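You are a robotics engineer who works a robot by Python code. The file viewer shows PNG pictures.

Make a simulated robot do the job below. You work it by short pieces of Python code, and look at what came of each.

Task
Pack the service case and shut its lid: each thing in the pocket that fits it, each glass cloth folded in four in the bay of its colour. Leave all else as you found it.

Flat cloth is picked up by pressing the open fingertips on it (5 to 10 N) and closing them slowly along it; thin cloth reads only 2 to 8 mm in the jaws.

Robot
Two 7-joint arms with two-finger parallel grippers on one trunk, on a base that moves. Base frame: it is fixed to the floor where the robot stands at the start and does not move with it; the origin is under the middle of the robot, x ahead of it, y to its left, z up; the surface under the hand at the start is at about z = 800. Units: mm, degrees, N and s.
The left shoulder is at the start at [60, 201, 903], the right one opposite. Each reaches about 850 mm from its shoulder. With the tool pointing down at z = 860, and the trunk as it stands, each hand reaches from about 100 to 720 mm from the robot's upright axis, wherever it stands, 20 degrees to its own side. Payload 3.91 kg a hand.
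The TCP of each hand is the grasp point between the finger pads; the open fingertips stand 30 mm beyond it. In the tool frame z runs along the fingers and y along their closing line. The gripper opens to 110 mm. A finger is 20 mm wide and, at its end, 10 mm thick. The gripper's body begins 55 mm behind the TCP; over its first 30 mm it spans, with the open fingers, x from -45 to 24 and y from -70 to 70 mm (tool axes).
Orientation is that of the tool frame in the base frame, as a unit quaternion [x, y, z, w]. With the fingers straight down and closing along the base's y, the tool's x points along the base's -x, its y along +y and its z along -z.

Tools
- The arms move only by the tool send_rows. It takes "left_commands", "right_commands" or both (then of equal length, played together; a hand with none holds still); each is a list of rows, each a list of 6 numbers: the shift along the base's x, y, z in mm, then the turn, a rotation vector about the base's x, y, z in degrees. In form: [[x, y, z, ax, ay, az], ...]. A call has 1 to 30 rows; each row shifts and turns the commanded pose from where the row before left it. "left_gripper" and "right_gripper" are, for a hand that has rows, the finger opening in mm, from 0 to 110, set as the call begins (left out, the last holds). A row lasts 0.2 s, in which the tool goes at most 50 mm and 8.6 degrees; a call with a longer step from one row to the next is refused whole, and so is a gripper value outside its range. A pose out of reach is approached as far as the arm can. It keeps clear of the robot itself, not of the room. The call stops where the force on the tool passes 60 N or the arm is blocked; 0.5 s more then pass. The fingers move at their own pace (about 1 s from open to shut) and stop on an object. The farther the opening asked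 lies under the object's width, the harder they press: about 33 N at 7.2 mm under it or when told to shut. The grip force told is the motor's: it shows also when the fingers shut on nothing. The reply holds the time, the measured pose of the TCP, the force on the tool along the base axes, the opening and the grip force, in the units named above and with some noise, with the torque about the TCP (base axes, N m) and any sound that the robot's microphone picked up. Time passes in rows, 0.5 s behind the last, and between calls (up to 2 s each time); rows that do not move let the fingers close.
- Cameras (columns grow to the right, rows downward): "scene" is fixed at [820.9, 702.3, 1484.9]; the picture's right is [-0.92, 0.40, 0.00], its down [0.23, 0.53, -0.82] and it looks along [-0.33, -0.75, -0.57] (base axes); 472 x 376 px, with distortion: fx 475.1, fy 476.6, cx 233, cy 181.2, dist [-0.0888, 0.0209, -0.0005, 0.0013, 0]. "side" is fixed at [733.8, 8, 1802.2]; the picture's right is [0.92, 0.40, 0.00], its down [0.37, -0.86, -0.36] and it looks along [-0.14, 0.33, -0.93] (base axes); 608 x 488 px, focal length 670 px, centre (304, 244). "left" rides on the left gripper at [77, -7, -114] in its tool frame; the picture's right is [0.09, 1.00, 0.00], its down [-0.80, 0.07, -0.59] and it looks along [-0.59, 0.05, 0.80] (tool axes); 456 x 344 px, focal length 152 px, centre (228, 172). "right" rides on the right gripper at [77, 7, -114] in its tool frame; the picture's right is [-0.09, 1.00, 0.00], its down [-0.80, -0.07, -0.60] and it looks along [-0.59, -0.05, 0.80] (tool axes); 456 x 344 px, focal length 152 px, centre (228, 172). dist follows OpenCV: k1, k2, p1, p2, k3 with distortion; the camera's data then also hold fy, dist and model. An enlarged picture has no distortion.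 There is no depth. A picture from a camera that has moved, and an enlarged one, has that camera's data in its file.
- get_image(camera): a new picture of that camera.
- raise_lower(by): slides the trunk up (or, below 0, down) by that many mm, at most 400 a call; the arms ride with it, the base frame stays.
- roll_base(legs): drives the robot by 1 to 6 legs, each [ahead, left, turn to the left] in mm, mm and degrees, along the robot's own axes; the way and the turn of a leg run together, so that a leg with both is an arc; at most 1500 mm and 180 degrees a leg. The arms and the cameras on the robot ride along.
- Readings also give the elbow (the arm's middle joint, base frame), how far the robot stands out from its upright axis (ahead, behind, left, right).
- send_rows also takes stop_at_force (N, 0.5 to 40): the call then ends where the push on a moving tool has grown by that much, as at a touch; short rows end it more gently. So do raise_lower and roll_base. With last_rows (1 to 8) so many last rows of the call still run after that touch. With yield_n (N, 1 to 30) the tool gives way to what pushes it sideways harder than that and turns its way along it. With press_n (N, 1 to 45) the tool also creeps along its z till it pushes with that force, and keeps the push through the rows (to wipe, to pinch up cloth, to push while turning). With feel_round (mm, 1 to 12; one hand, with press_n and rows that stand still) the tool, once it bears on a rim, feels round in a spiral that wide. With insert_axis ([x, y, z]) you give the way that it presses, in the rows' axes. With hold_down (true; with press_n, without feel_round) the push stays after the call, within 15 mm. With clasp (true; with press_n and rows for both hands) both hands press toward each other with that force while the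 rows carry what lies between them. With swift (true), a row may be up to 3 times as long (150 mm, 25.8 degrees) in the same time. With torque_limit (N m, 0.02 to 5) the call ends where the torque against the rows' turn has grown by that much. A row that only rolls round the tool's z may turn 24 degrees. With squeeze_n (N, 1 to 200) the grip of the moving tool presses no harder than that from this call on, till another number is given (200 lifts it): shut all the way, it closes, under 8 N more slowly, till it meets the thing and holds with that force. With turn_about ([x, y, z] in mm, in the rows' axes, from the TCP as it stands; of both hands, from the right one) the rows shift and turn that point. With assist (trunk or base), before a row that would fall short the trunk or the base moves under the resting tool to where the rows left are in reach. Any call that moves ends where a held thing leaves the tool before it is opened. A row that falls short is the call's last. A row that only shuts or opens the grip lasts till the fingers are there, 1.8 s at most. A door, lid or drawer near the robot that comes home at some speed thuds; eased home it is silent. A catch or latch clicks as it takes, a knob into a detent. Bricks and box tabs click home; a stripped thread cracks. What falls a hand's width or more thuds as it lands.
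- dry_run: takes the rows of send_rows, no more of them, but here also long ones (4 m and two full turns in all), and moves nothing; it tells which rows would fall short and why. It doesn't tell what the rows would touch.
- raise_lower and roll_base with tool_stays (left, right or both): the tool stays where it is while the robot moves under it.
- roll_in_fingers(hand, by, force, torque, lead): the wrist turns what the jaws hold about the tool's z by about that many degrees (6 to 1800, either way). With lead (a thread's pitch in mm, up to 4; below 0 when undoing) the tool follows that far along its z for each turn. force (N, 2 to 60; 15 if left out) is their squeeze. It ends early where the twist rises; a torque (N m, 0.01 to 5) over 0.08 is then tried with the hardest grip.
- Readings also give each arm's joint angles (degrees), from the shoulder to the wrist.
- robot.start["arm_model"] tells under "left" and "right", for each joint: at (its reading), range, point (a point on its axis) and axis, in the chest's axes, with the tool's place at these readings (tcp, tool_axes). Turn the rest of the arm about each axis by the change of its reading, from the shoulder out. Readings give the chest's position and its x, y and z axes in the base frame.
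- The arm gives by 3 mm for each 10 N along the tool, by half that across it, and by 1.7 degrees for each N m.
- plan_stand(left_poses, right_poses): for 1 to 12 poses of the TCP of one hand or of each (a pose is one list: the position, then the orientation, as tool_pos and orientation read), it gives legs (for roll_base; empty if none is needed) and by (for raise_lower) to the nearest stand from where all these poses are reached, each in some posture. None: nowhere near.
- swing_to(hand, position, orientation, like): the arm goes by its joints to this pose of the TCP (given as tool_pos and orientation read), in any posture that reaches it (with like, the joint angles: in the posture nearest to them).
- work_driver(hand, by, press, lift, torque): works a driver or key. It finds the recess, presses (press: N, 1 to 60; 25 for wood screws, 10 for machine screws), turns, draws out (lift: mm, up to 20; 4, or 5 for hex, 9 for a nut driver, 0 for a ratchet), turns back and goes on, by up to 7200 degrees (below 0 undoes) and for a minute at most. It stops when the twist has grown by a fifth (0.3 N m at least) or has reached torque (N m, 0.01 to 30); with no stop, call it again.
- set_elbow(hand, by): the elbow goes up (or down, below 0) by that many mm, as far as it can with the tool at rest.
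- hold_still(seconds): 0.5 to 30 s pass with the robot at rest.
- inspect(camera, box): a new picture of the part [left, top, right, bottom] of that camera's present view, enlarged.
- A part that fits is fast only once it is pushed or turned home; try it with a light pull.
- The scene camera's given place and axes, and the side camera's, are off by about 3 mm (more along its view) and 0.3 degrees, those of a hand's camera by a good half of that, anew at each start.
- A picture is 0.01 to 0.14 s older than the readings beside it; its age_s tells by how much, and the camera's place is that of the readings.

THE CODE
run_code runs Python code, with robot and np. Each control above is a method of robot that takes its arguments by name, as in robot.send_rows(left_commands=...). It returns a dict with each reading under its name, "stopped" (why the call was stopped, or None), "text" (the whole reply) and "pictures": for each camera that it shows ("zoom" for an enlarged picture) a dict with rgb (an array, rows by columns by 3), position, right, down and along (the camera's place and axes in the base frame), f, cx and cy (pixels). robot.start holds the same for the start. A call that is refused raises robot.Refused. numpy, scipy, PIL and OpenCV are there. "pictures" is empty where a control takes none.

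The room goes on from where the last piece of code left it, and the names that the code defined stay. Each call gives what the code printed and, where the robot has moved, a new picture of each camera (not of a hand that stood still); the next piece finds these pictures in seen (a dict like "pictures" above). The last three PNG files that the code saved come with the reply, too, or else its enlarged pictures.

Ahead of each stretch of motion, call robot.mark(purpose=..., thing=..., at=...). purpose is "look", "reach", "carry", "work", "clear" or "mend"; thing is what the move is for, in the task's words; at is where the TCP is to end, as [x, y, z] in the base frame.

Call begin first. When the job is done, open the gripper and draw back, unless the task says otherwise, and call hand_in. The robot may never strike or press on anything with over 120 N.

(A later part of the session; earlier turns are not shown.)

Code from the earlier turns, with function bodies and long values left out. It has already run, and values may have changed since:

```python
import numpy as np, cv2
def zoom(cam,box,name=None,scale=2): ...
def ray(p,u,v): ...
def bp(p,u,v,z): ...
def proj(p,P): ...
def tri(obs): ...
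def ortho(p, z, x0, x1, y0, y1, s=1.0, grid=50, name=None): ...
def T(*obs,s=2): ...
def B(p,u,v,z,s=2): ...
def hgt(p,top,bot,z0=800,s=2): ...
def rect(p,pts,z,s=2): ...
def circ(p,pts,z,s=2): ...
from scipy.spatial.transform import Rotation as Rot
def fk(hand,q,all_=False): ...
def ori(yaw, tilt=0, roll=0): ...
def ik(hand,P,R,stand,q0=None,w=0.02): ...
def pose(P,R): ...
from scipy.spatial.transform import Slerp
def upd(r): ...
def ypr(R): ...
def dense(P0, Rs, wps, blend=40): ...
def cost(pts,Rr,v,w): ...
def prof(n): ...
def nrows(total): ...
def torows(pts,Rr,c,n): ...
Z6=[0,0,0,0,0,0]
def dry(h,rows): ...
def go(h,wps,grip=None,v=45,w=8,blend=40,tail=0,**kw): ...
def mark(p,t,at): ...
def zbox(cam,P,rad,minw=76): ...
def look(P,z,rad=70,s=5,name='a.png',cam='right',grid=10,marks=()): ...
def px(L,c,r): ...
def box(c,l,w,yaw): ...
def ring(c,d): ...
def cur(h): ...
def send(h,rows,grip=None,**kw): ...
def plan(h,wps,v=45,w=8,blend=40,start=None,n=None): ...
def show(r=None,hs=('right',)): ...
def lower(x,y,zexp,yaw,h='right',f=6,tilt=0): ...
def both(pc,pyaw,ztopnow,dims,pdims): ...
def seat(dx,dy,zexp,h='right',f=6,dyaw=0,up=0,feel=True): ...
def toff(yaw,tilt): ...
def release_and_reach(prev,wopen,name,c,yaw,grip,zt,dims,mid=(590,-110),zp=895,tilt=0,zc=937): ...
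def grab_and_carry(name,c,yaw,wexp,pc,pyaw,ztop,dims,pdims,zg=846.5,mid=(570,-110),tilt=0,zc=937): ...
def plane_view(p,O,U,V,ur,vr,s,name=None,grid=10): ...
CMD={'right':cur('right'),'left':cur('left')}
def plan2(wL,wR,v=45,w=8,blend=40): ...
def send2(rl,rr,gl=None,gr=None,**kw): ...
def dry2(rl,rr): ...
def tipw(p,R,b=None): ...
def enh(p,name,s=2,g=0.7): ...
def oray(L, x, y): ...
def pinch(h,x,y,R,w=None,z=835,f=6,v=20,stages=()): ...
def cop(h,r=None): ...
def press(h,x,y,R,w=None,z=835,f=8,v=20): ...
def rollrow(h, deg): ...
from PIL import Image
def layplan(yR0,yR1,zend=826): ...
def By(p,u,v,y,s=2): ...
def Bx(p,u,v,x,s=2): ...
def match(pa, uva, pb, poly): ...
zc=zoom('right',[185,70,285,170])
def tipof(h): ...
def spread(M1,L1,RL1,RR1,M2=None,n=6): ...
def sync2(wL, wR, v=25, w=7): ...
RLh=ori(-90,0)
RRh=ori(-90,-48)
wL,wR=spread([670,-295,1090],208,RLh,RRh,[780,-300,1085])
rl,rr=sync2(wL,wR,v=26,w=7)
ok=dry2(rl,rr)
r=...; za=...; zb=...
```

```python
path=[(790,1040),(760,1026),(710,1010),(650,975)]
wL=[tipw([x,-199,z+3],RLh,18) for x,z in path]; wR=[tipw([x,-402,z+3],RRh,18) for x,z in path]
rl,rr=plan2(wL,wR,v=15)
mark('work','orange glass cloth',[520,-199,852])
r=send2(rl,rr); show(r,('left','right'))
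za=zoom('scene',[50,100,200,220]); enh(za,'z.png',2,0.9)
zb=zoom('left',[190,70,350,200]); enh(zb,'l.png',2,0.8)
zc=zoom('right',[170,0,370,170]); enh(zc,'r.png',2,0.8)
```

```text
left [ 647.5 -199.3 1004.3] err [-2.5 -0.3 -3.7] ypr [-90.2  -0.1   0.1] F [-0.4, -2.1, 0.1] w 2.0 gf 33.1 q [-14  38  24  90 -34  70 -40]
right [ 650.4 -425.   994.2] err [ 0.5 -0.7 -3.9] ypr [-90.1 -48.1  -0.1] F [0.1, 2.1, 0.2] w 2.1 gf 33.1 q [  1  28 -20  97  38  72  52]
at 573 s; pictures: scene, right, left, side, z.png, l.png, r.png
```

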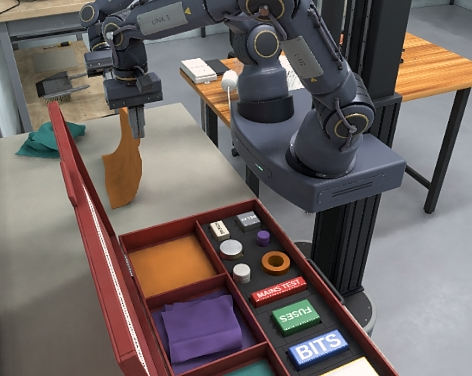

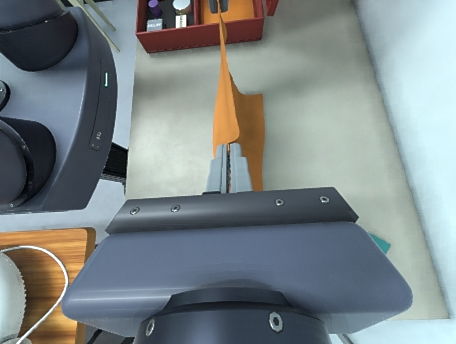

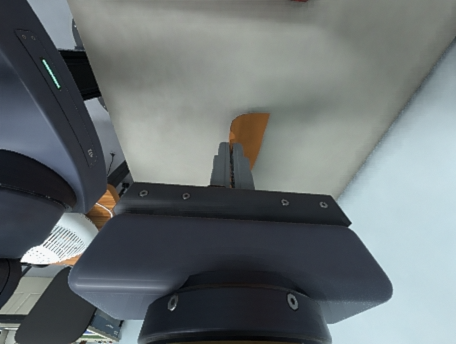

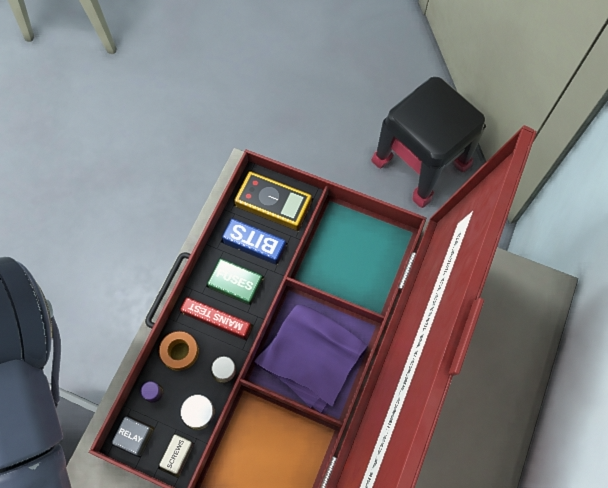

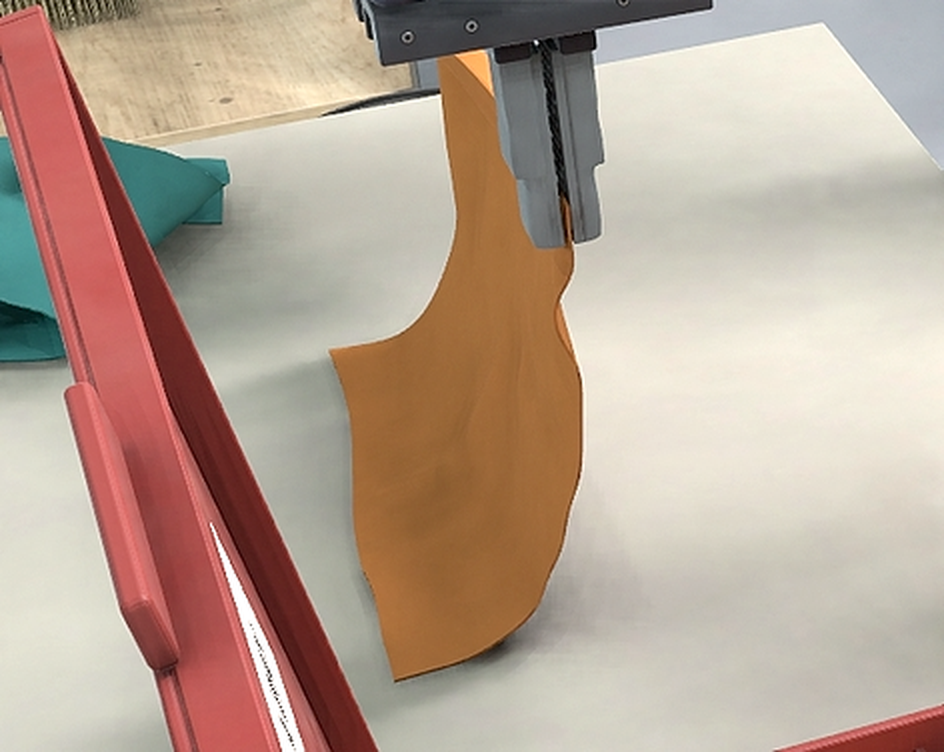

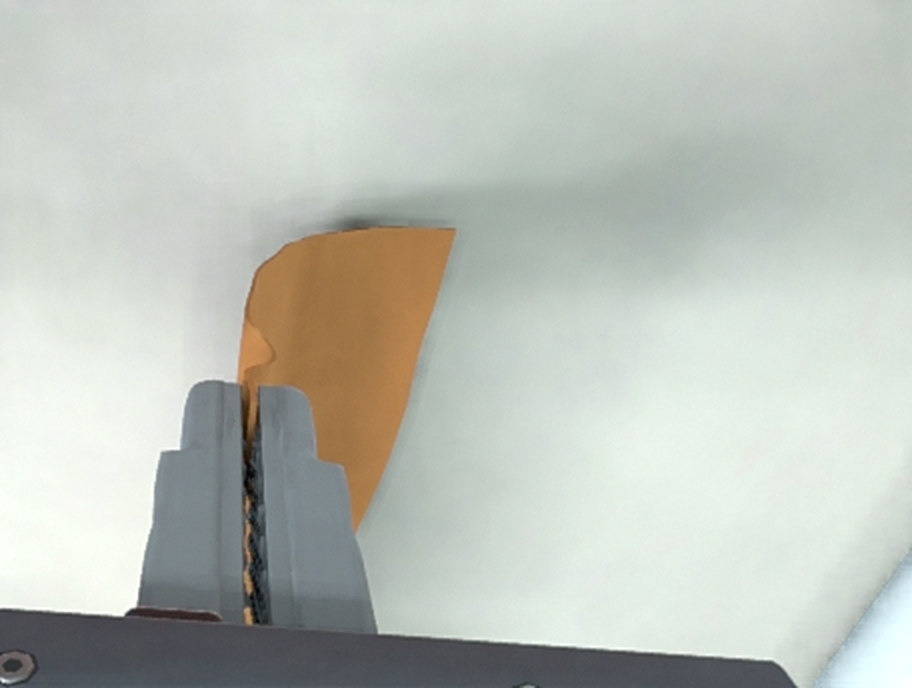

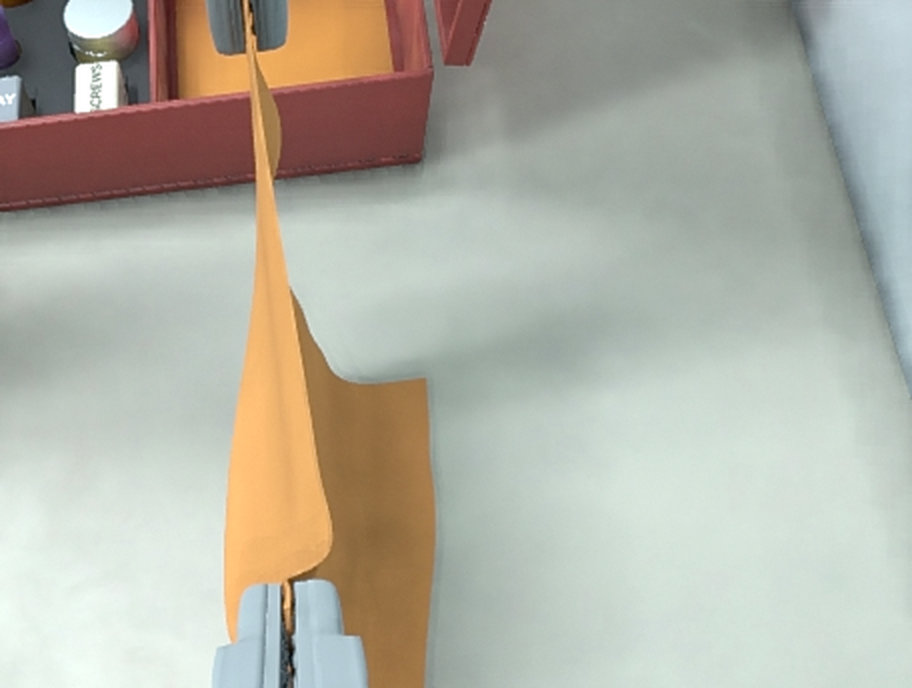

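```python
print('left',T((za,394,680),(zb,455,230)),B(za,394,680,801),B(zb,455,230,801),B(zc,426,379,801))
print('right',B(za,330,350,801))
z3=zoom('right',[190,110,300,200]); enh(z3,'r.png',2,0.8)
z2=zoom('left',[200,110,270,180]); enh(z2,'l.png',2,0.8)
print(tipof('left'),tipof('right'))
```

```text
left (array([ 732.5, -201. ,  801.7]), [array([-0.5, -0. ]), array([-0.3, -0.2])]) [ 732.1 -201.7  801. ] [ 733.  -201.4  801. ] [ 734.9 -203.3  801. ]
right [ 708.9 -447.   801. ]
[ 650.00057285 -199.00023861  978.001     ] [ 649.99893969 -401.99863089  978.00110885]
at 573 s; pictures: r.png, l.png
```

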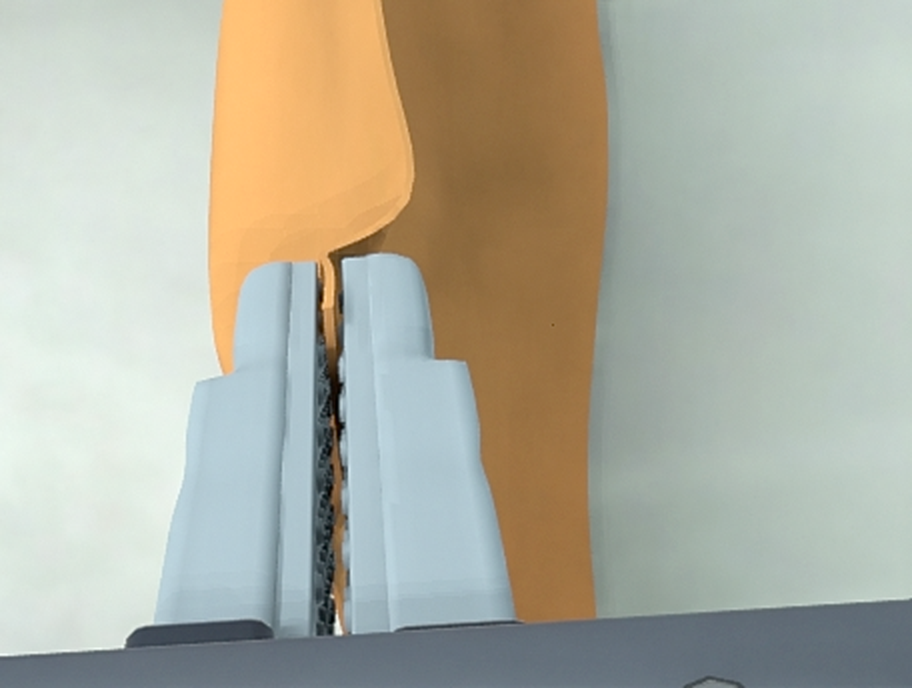

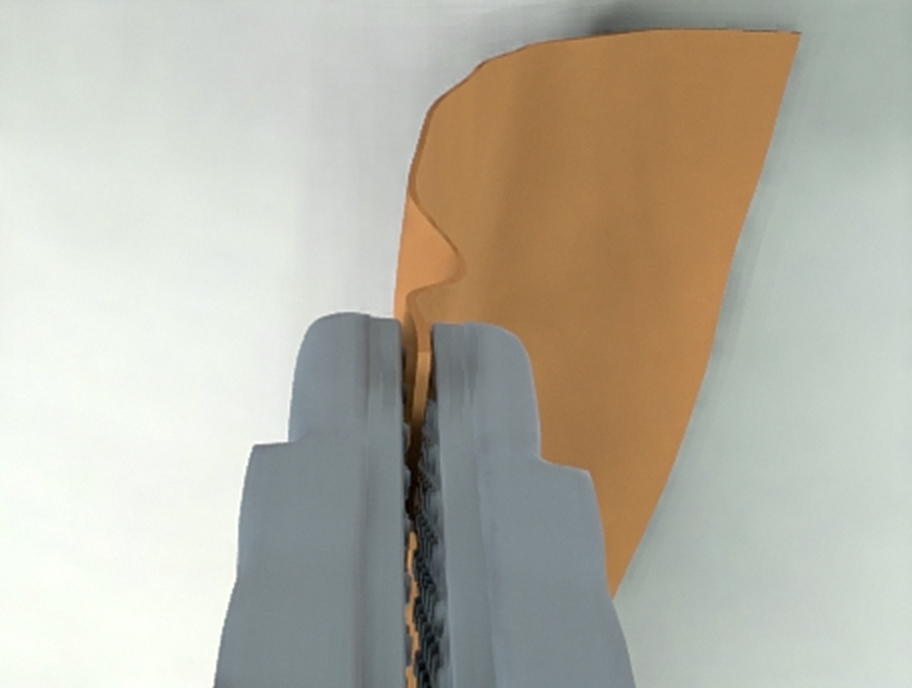

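```python
wL=[tipw([570,-199,905],RLh,25),tipw([498,-199,822],RLh)]
wR=[tipw([562,-401,903],RRh,25),tipw([486,-400,826],RRh)]
rl,rr=plan2(wL,wR,v=16)
ok=dry2(rl,rr)
if ok:
    r=send2(rl,rr); show(r,('left','right'))
    za=zoom('scene',[80,110,240,238]); enh(za,'a.png',2,0.9)
    mark('clear','orange glass cloth',[520,-230,930])
    wL=[tipw([490,-199,835],RLh,6),tipw([490,-199,875],RLh,20),tipw([520,-215,905],ori(-70))]
    wR=[tipw([478,-415,842],RRh,6),tipw([485,-440,880],ori(-90,-35),20),tipw([600,-440,925],ori(-60,-5))]
    rl,rr=plan2(wL,wR,v=24)
    r=send2([Z6]*2+rl,[Z6]*2+rr,40,40); show(r,('left','right'))
    za=zoom('scene',[80,110,240,238]); enh(za,'z.png',2,0.9)
    pl=robot.get_image(camera='left')['pictures']['left']; pr=robot.get_image(camera='right')['pictures']['right']
    ims=[ortho(p_,802,430,770,-480,-140,2,25) for p_ in (pl,pr,za)]
    Image.fromarray(np.vstack([np.hstack(ims[:2]),np.hstack([ims[2],ims[2]*0])])).save('l.png')
```

```text
left [ 497.2 -199.8  848.8] err [-0.7 -0.8 -3.2] ypr [-90.2  -0.1   0.3] F [0.4, -1.5, 0.2] w 2.0 gf 33.1 q [-24  44  12 125 -50  34  -8]
right [ 485.2 -423.9  841.8] err [-0.8 -1.6 -4.3] ypr [-90.  -48.   -0.1] F [0.1, 0.2, -0.6] w 2.1 gf 33.5 q [ 20  35 -19 128  47  48  12]
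left [ 520.5 -214.8  931.8] err [ 0.5  0.3 -3.2] ypr [-69.8  -0.2   0.2] F [0.5, -0.1, -0.3] w 40.0 gf 0.1 q [-25  34  17 117 -34  49  -2]
right [ 600.6 -442.   952.3] err [-0.7  0.3 -2.6] ypr [-60.3  -4.8  -0.1] F [-0.9, -0.1, -0.1] w 39.8 gf 0.1 q [-26  24 -31 110  -5  51  60]
at 581 s; pictures: scene, right, left, side, a.png, z.png, l.png
```

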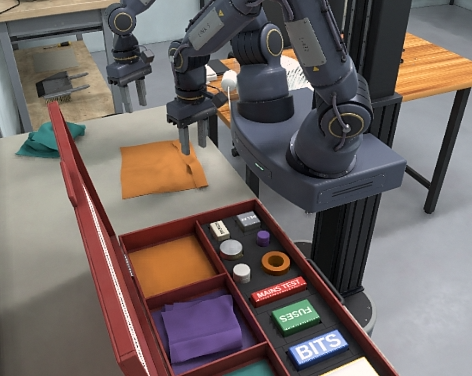

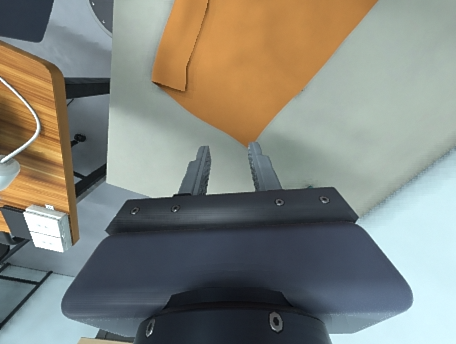

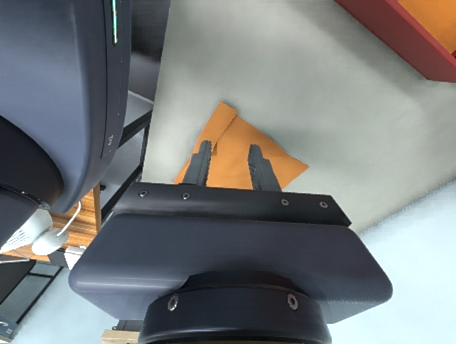

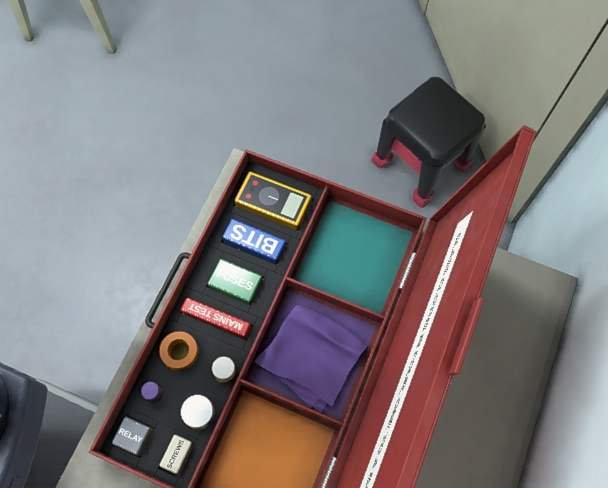

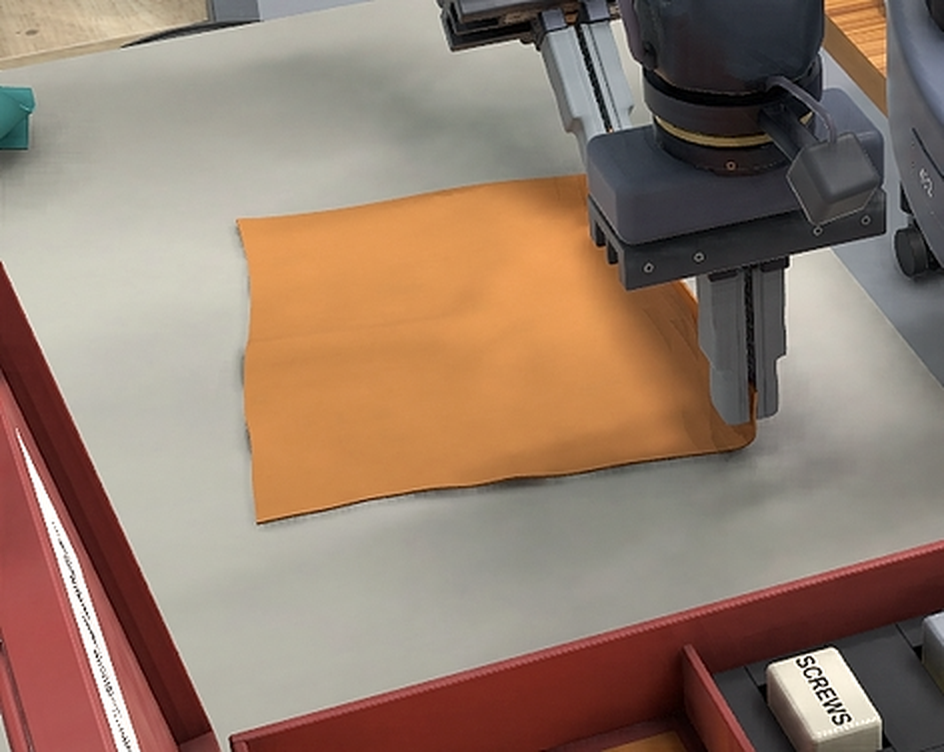

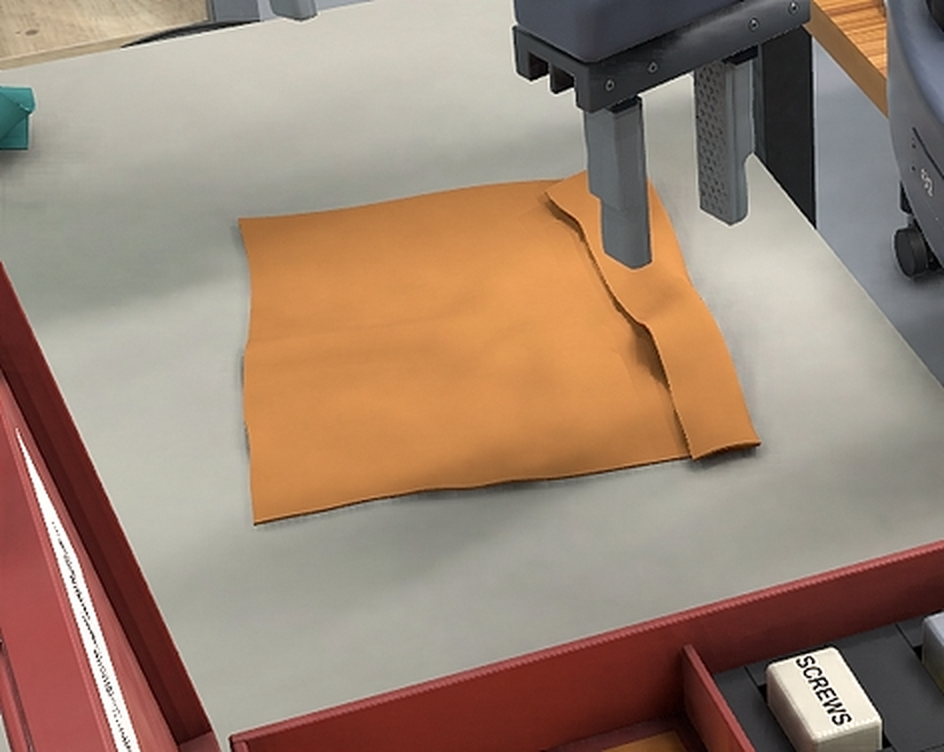

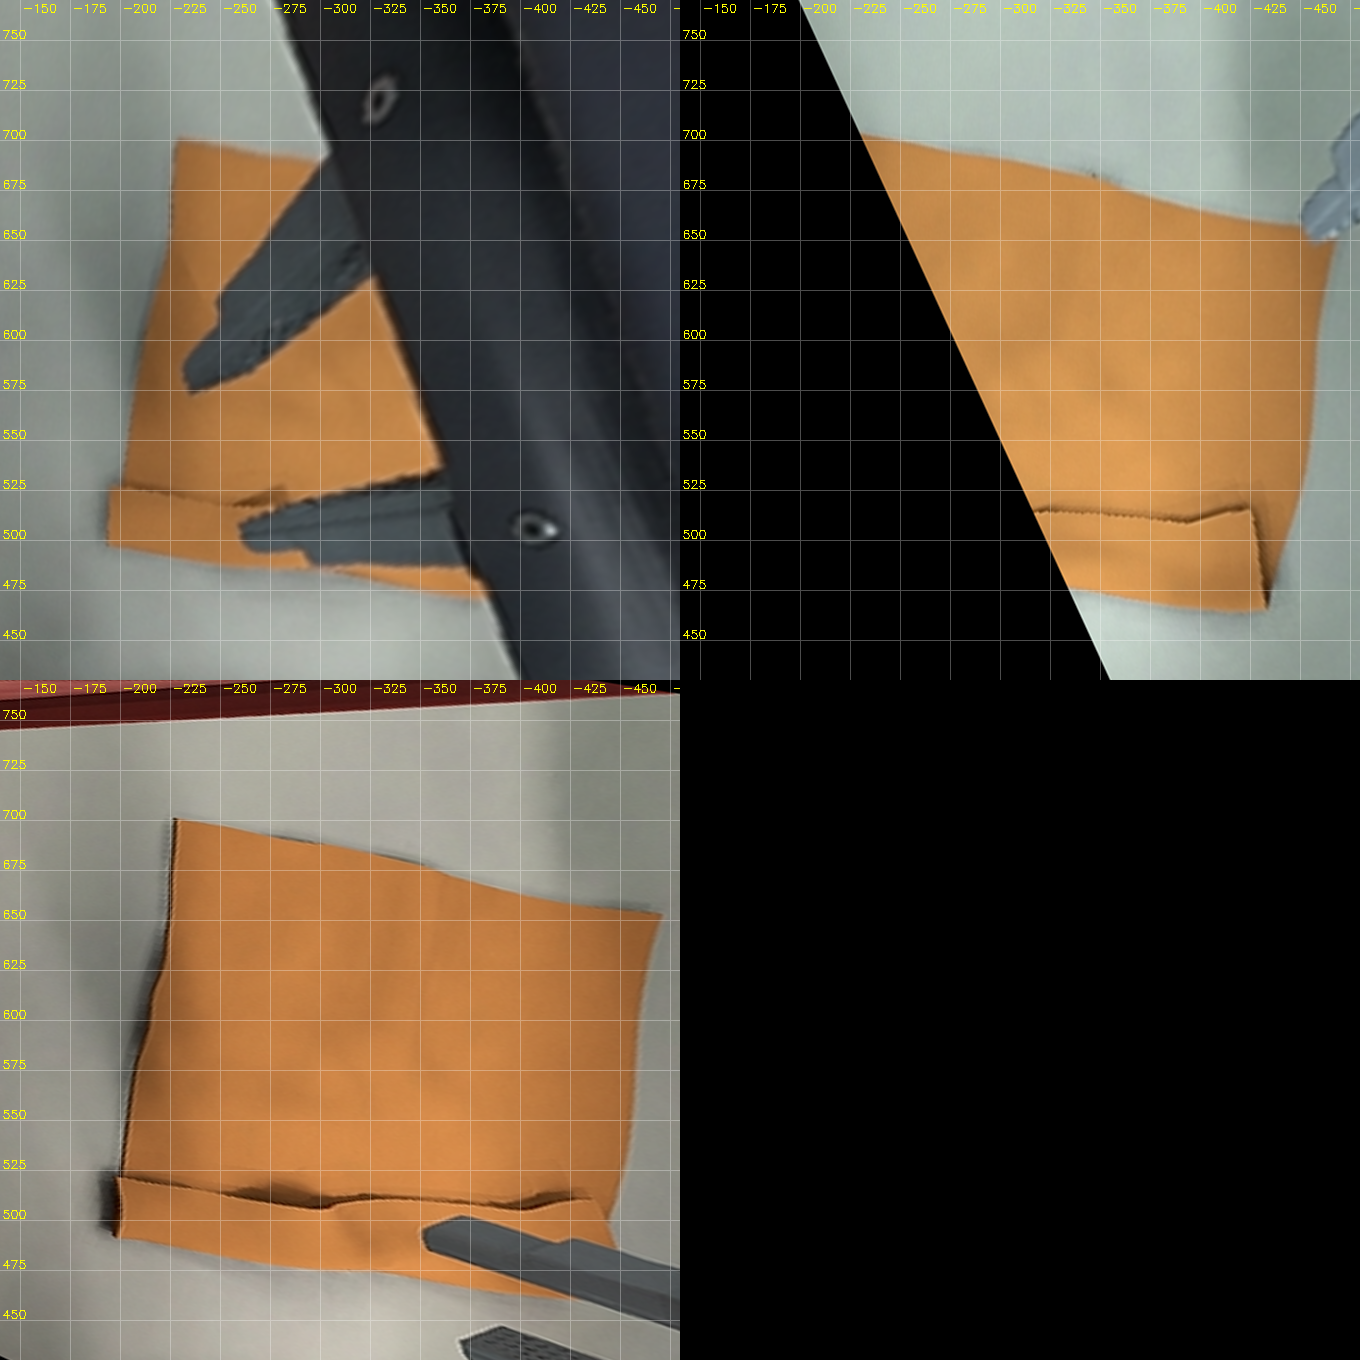

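```python
RLf=ori(-101); RRf=ori(-101)
wL=[([572.5,-235.5,880],RLf,20),([572.5,-235.5,837],RLf)]
wR=[([535,-423.5,880],RRf,20),([535,-423.5,836],RRf)]
rl,rr=plan2(wL,wR,v=24)
ok=dry2(rl,rr); print(len(rl),ok)
if ok:
    mark('reach','orange glass cloth',[535,-423.5,831])
    r=send2(rl,rr); show(r,('left','right'))
    r=send2([Z6]*4,[Z6]*4,press_n=7); show(r,('left','right')); print(cop('left'),cop('right'))
    pl=robot.get_image(camera='left')['pictures']['left']; pr=robot.get_image(camera='right')['pictures']['right']
    ims=[ortho(p_,801,430,730,-490,-170,2.2,25) for p_ in (pl,pr)]
    Image.fromarray(np.hstack(ims)).save('l.png')
```

```text
9 True
left [ 572.8 -235.1  833.9] err [ 0.3  0.4 -3.1] ypr [-100.9   -0.2    0.3] F [-0.2, 0.3, -0.8] w 40.0 gf 0.0 q [-19  54  16 108 -50  42 -26]
right [ 535.4 -423.6  834.6] err [ 0.4 -0.1 -1.4] ypr [-101.1    0.3   -0.2] F [0.1, -0.5, 0.4] w 39.8 gf 0.2 q [-30  39 -36 129   5  18  96]
left [ 571.6 -236.3  832. ] err [0. 0. 0.] ypr [-100.9   -0.2    0.2] F [1.3, -0.5, 7.8] w 39.8 gf 0.0 q [-19  54  16 108 -50  42 -26]
right [ 533.9 -424.   830.8] err [0. 0. 0.] ypr [-101.2    0.3   -0.3] F [0.4, -0.9, 8.4] w 39.8 gf 0.0 q [-29  39 -36 129   5  18  96]
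(np.float64(-20.4), np.float64(4.4), np.float64(7.8)) (np.float64(-26.3), np.float64(4.2), np.float64(8.4))
at 584 s; pictures: scene, right, left, side, l.png
```

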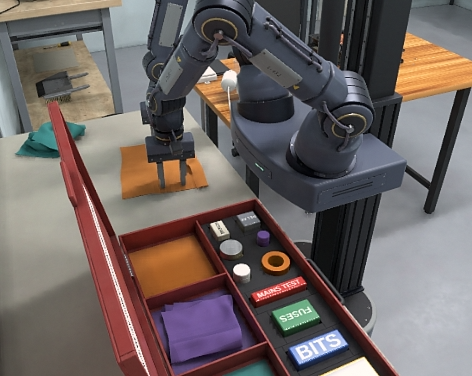

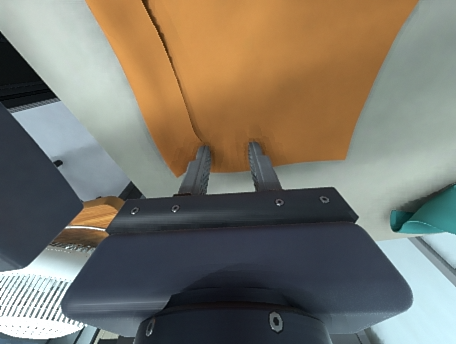

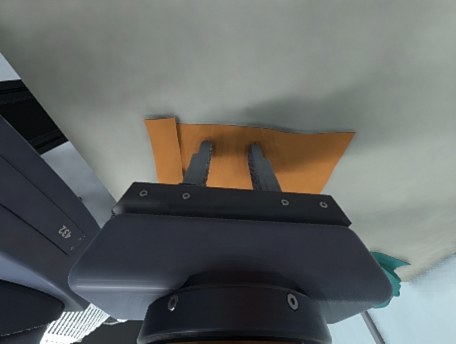

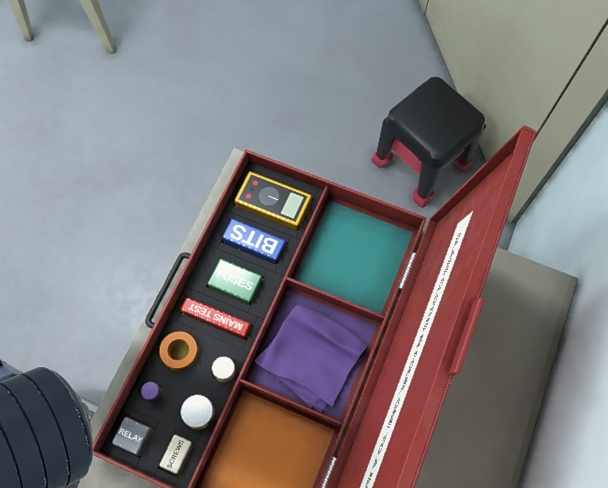

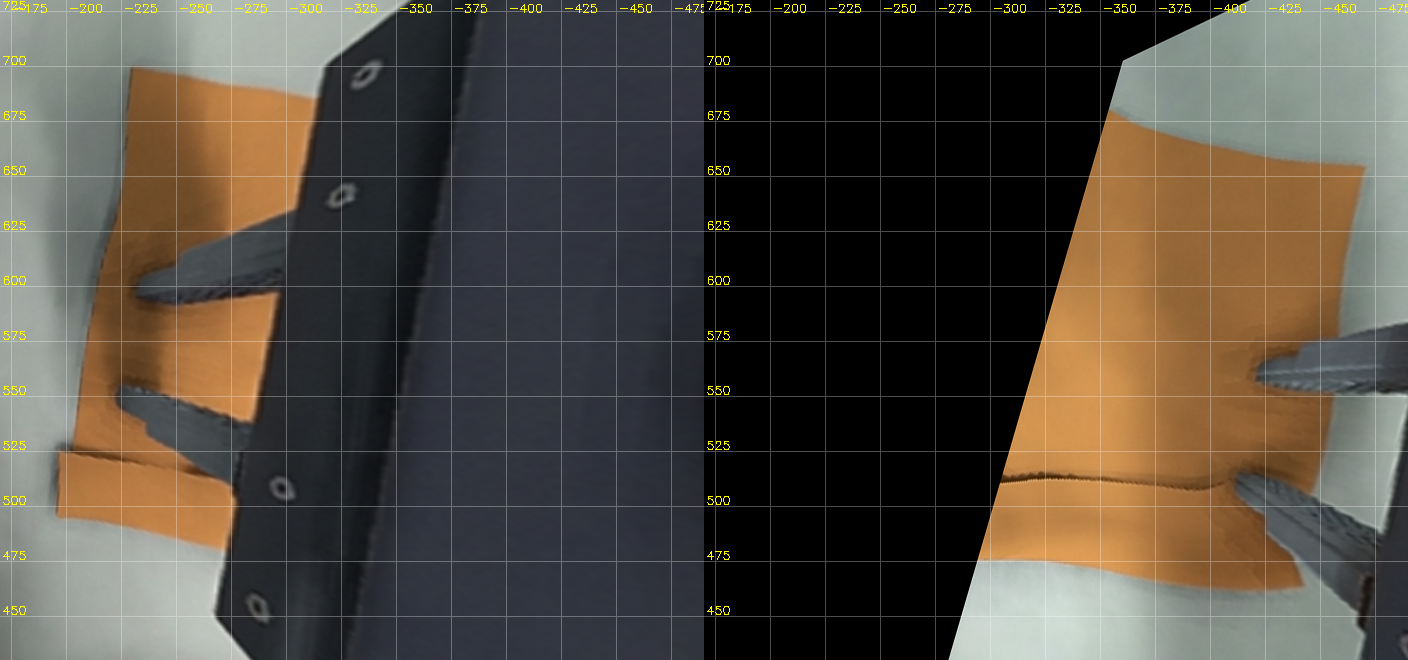

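```python
a=rollrow('left',-0.5); b=rollrow('right',-1.3); a[2]=1.5; b[2]=5
r=send2([a,Z6],[b,Z6],None,None)
r=send2([Z6]*2,[Z6,[0,0,-2,0,0,0]],None,31)
r=send2([Z6]*4,[Z6]*4,press_n=7); show(r,('left','right')); print(cop('left'),cop('right'))
z3=zoom('right',[160,100,300,200]); enh(z3,'r.png',2,0.9)
```

```text
left [ 571.7 -235.4  831.6] err [0. 0. 0.] ypr [-101.1   -0.5   -0.1] F [-0.1, 1.2, 8.3] w 39.6 gf 0.1 q [-19  54  16 107 -50  42 -27]
right [ 534.2 -424.9  831.1] err [0. 0. 0.] ypr [-101.1    0.3   -1.3] F [-0.4, -0.5, 4.8] w 30.9 gf 0.1 q [-29  39 -36 128   5  20  96]
(np.float64(3.4), np.float64(-2.8), np.float64(8.3)) (np.float64(12.3), np.float64(-13.4), np.float64(4.8))
at 587 s; pictures: scene, right, side, r.png
```

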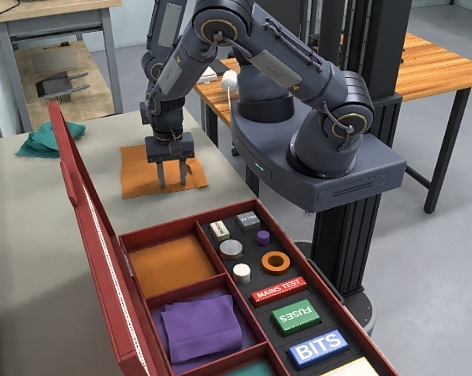

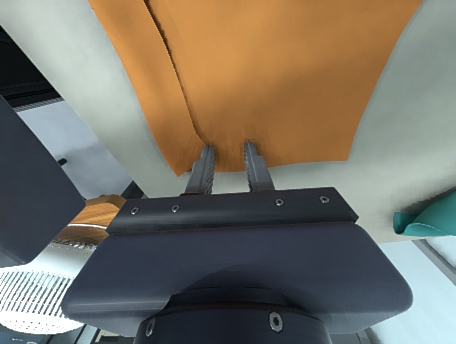

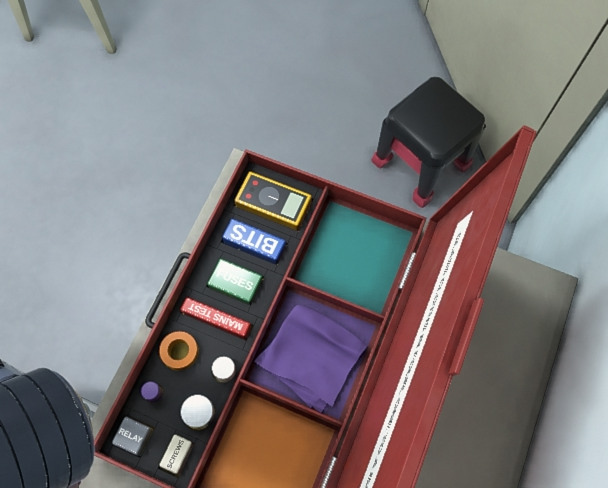

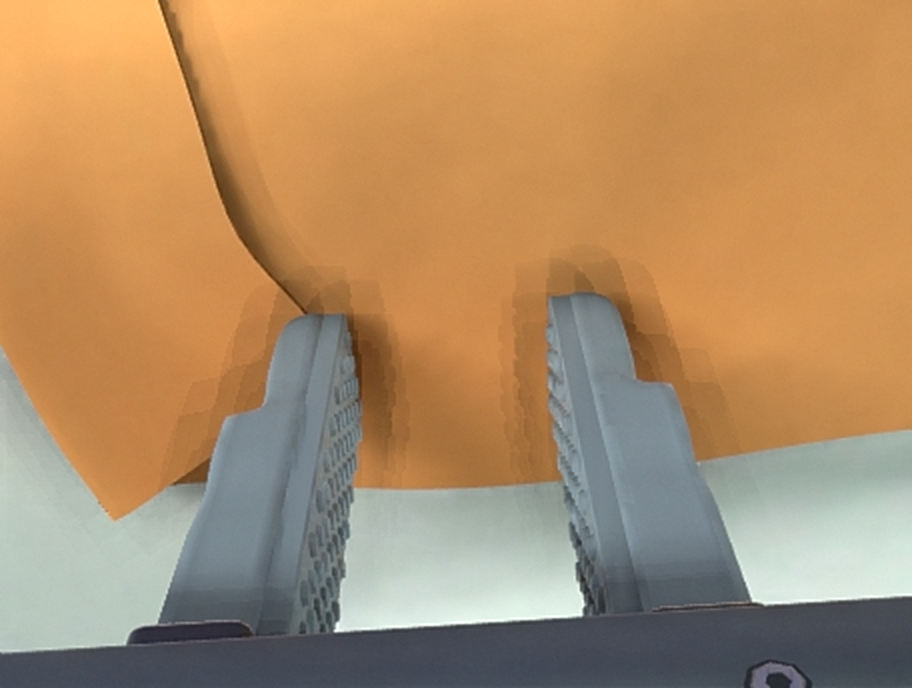

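```python
r=send2([Z6]*3,[rollrow('right',0.3),Z6,Z6],press_n=8); print(cop('left'),cop('right'))
r=send2([Z6]*6,[Z6]*6,0,0,press_n=8); show(r,('left','right'))
if min(r['left_gripper_width'],r['right_gripper_width'])>1.0:
    a=np.array(CMD['left'][0]); b=np.array(CMD['right'][0]); print(np.linalg.norm(a-b))
    wL=[(a+[4,0,70],None,25),(a+[30,-10,150],ori(-101))]
    wR=[(b+[4,1,70],None,25),(b+[30,-8,150],ori(-101))]
    rl,rr=plan2(wL,wR,v=20)
    mark('work','orange glass cloth',[716,-228,841])
    r=send2(rl,rr); show(r,('left','right'))
pz=zoom('scene',[105,100,245,212],'z.png')
z2=zoom('left',[170,70,290,160],'l.png')
z3=zoom('right',[130,20,330,180],'r.png')
```

```text
(np.float64(12.4), np.float64(3.8), np.float64(10.3)) (np.float64(0.3), np.float64(-3.1), np.float64(6.3))
left [ 571.  -236.4  831.7] err [0. 0. 0.] ypr [-101.2    0.    -0. ] F [-0.6, -2.4, 6.2] w 2.4 gf 11.6 q [-19  54  16 108 -50  42 -27]
right [ 534.6 -423.4  832.2] err [0. 0. 0.] ypr [-101.    -0.1   -1.2] F [-0.6, 2.5, 8.5] w 2.1 gf 9.4 q [-28  39 -35 128   5  19  96]
190.4871139998714
left [ 601.3 -246.3  979. ] err [ 0.4  0.1 -2.7] ypr [-100.7    0.1   -0.1] F [-0.6, -1.1, 0.5] w 2.4 gf 11.2 q [-18  41  26  96 -36  65 -40]
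right [ 564.8 -431.5  981.4] err [ 0.1 -0.  -0.8] ypr [-101.3    0.2    0.1] F [0.1, 1.0, 0.7] w 2.1 gf 9.8 q [-51  19 -52 118  -7  51 106]
at 598 s; pictures: scene, right, left, side, z.png, l.png, r.png
```

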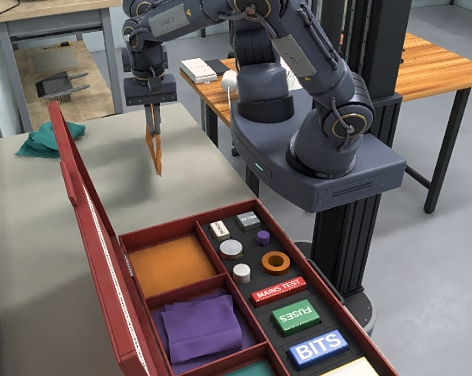

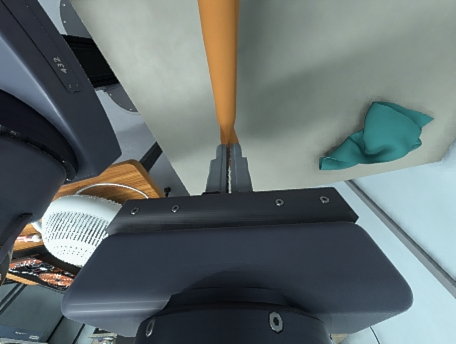

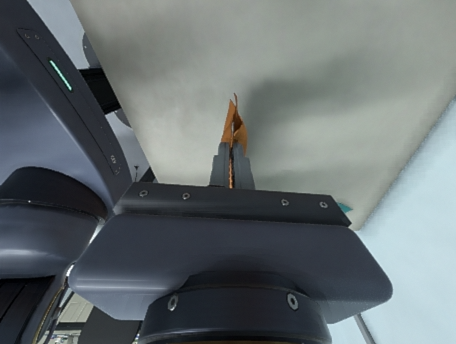

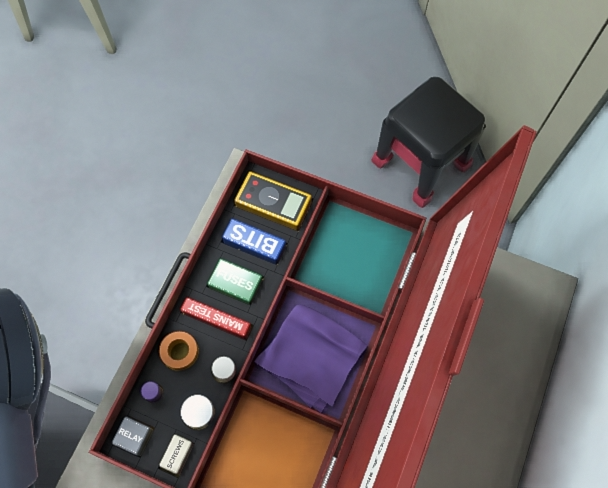

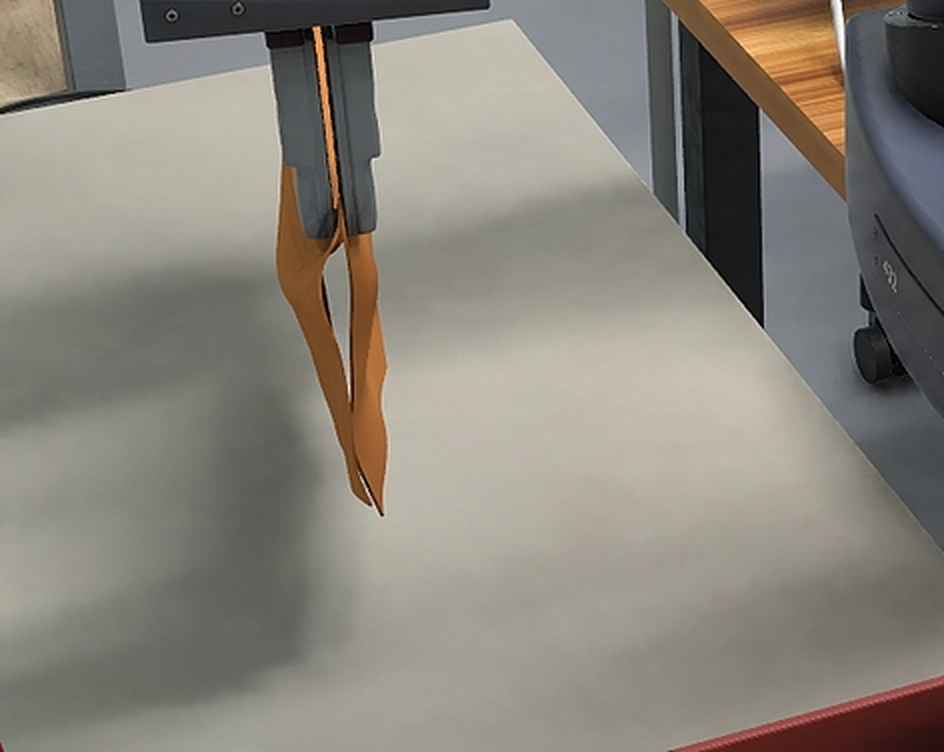

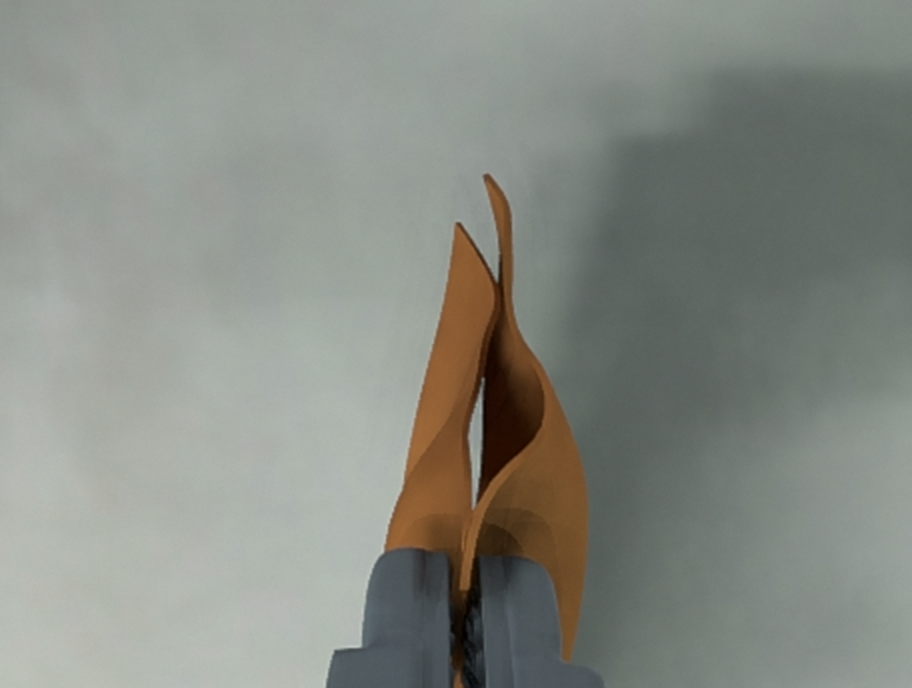

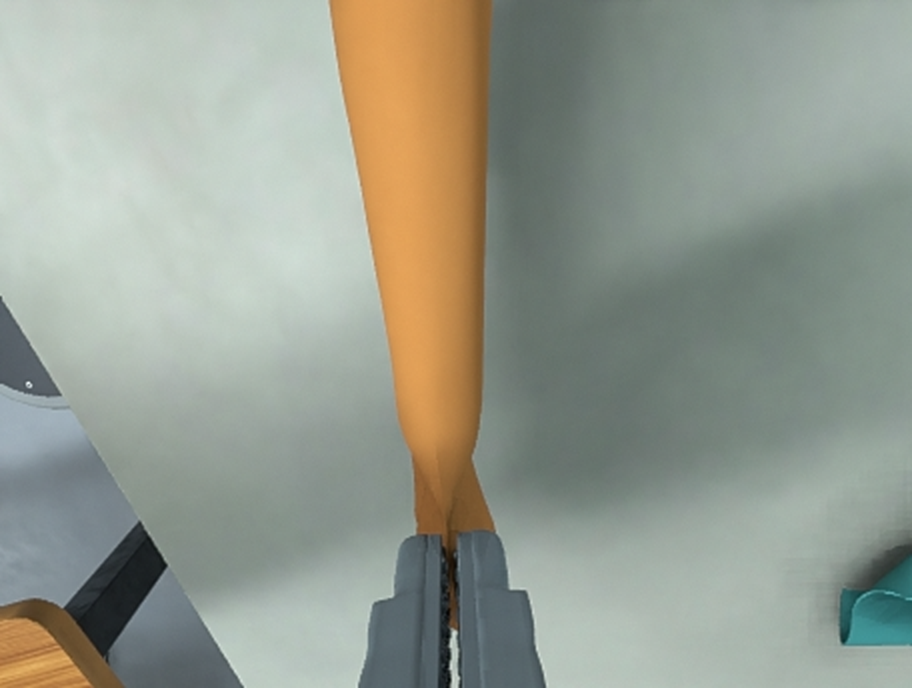

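```python
def turn2(ang,M1,n=6,dL=0):
    a,Ra=CMD['left']; b,Rb=CMD['right']; a=np.array(a); b=np.array(b); M0=(a+b)/2; h=(a-b)/2
    wL=[];wR=[]
    for t in np.linspace(0,1,n+1)[1:]:
        Q=Rot.from_euler('z',ang*t,degrees=True); M=M0+(np.array(M1)-M0)*t; hh=Q.apply(h)*(1+dL*t/2/np.linalg.norm(h))
        wL.append((M+hh,Q*Ra)); wR.append((M-hh,Q*Rb))
    return wL,wR
a=np.array(CMD['left'][0])-CMD['right'][0]; az=np.degrees(np.arctan2(a[1],a[0])); print(az,np.linalg.norm(a))
wL,wR=turn2(180-az,[625,-305,970])
for dy,z in ((22,936),(66,913),(106,886),(146,843)):
    wL.append((np.array([wL[5][0][0],-305+dy,z]),None)); wR.append((np.array([wR[5][0][0],-305+dy,z]),None))
rl,rr=sync2(wL,wR,v=30,w=8); print(len(rl))
print(robot.dry_run(left_commands=rl[:30],right_commands=rr[:30])['text'])
```

```text
78.88890320354618 188.52539150469894
22
every row is in reach
at 598 s; pictures: scene, side
```

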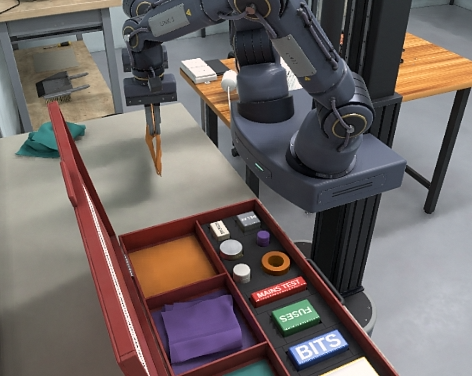

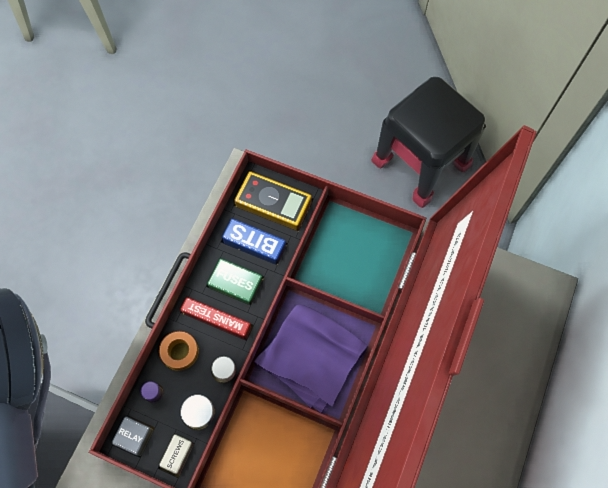

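```python
wL,wR=turn2(180-az,[610,-328,970])
rl,rr=sync2(wL,wR,v=28,w=8)
xl,xr=wL[-1][0][0],wR[-1][0][0]
def lay(x): return [tipw([x,-328+dy,z],ori(0,0,ro),b) for dy,z,ro,b in ((22,908,0,12),(66,885,-5,20),(106,858,-14,20),(146,816,-26,20))]
save=dict(CMD); CMD['left']=wL[-1]; CMD['right']=wR[-1]
rl2,rr2=plan2(lay(xl),lay(xr),v=14); CMD.update(save)
d=robot.dry_run(left_commands=(rl+rl2)[:30],right_commands=(rr+rr2)[:30]); print(len(rl),len(rl2),d['text'])
if 'every row' in d['text']:
    r=send2(rl,rr); show(r,('left','right'))
    pz=zoom('scene',[85,100,235,220],'a.png')
    if not r['stopped']:
        r=send2(rl2,rr2); show(r,('left','right'))
    pz=zoom('scene',[85,125,235,245],'z.png')
    pl=robot.get_image(camera='left')['pictures']['left']; pr=robot.get_image(camera='right')['pictures']['right']
    ims=[ortho(p_,803,460,770,-340,-130,2.6,25) for p_ in (pl,pr)]
    Image.fromarray(np.hstack(ims)).save('l.png')
```

```text
15 17 every row is in reach
left [ 515.2 -326.   965.9] err [-0.5  2.  -3.9] ypr [ 0.1 -0.2 -0.1] F [0.3, 0.1, -0.5] w 2.4 gf 12.0 q [-47  42   6 100 -20  56  66]
right [ 704.8 -328.8  968.3] err [ 0.6 -0.8 -2. ] ypr [-0.1  0.4  0.1] F [0.5, 0.6, -0.5] w 2.1 gf 9.6 q [-27  40 -17  87 -10  59  19]
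left [ 515.2 -166.6  838.5] err [-0.5  2.3 -4.5] ypr [  0.3  -0.3 -26.1] F [0.5, -0.6, 1.1] w 2.4 gf 11.4 q [  4  41  15 131 -23   9  31]
right [ 703.3 -169.   840.7] err [-1.  -0.2 -2.3] ypr [ -0.3   0.2 -26. ] F [0.3, -0.1, -0.2] w 2.1 gf 9.5 q [-46  78 -22  60 -16  72  44]
at 607 s; pictures: scene, right, left, side, a.png, z.png, l.png
```

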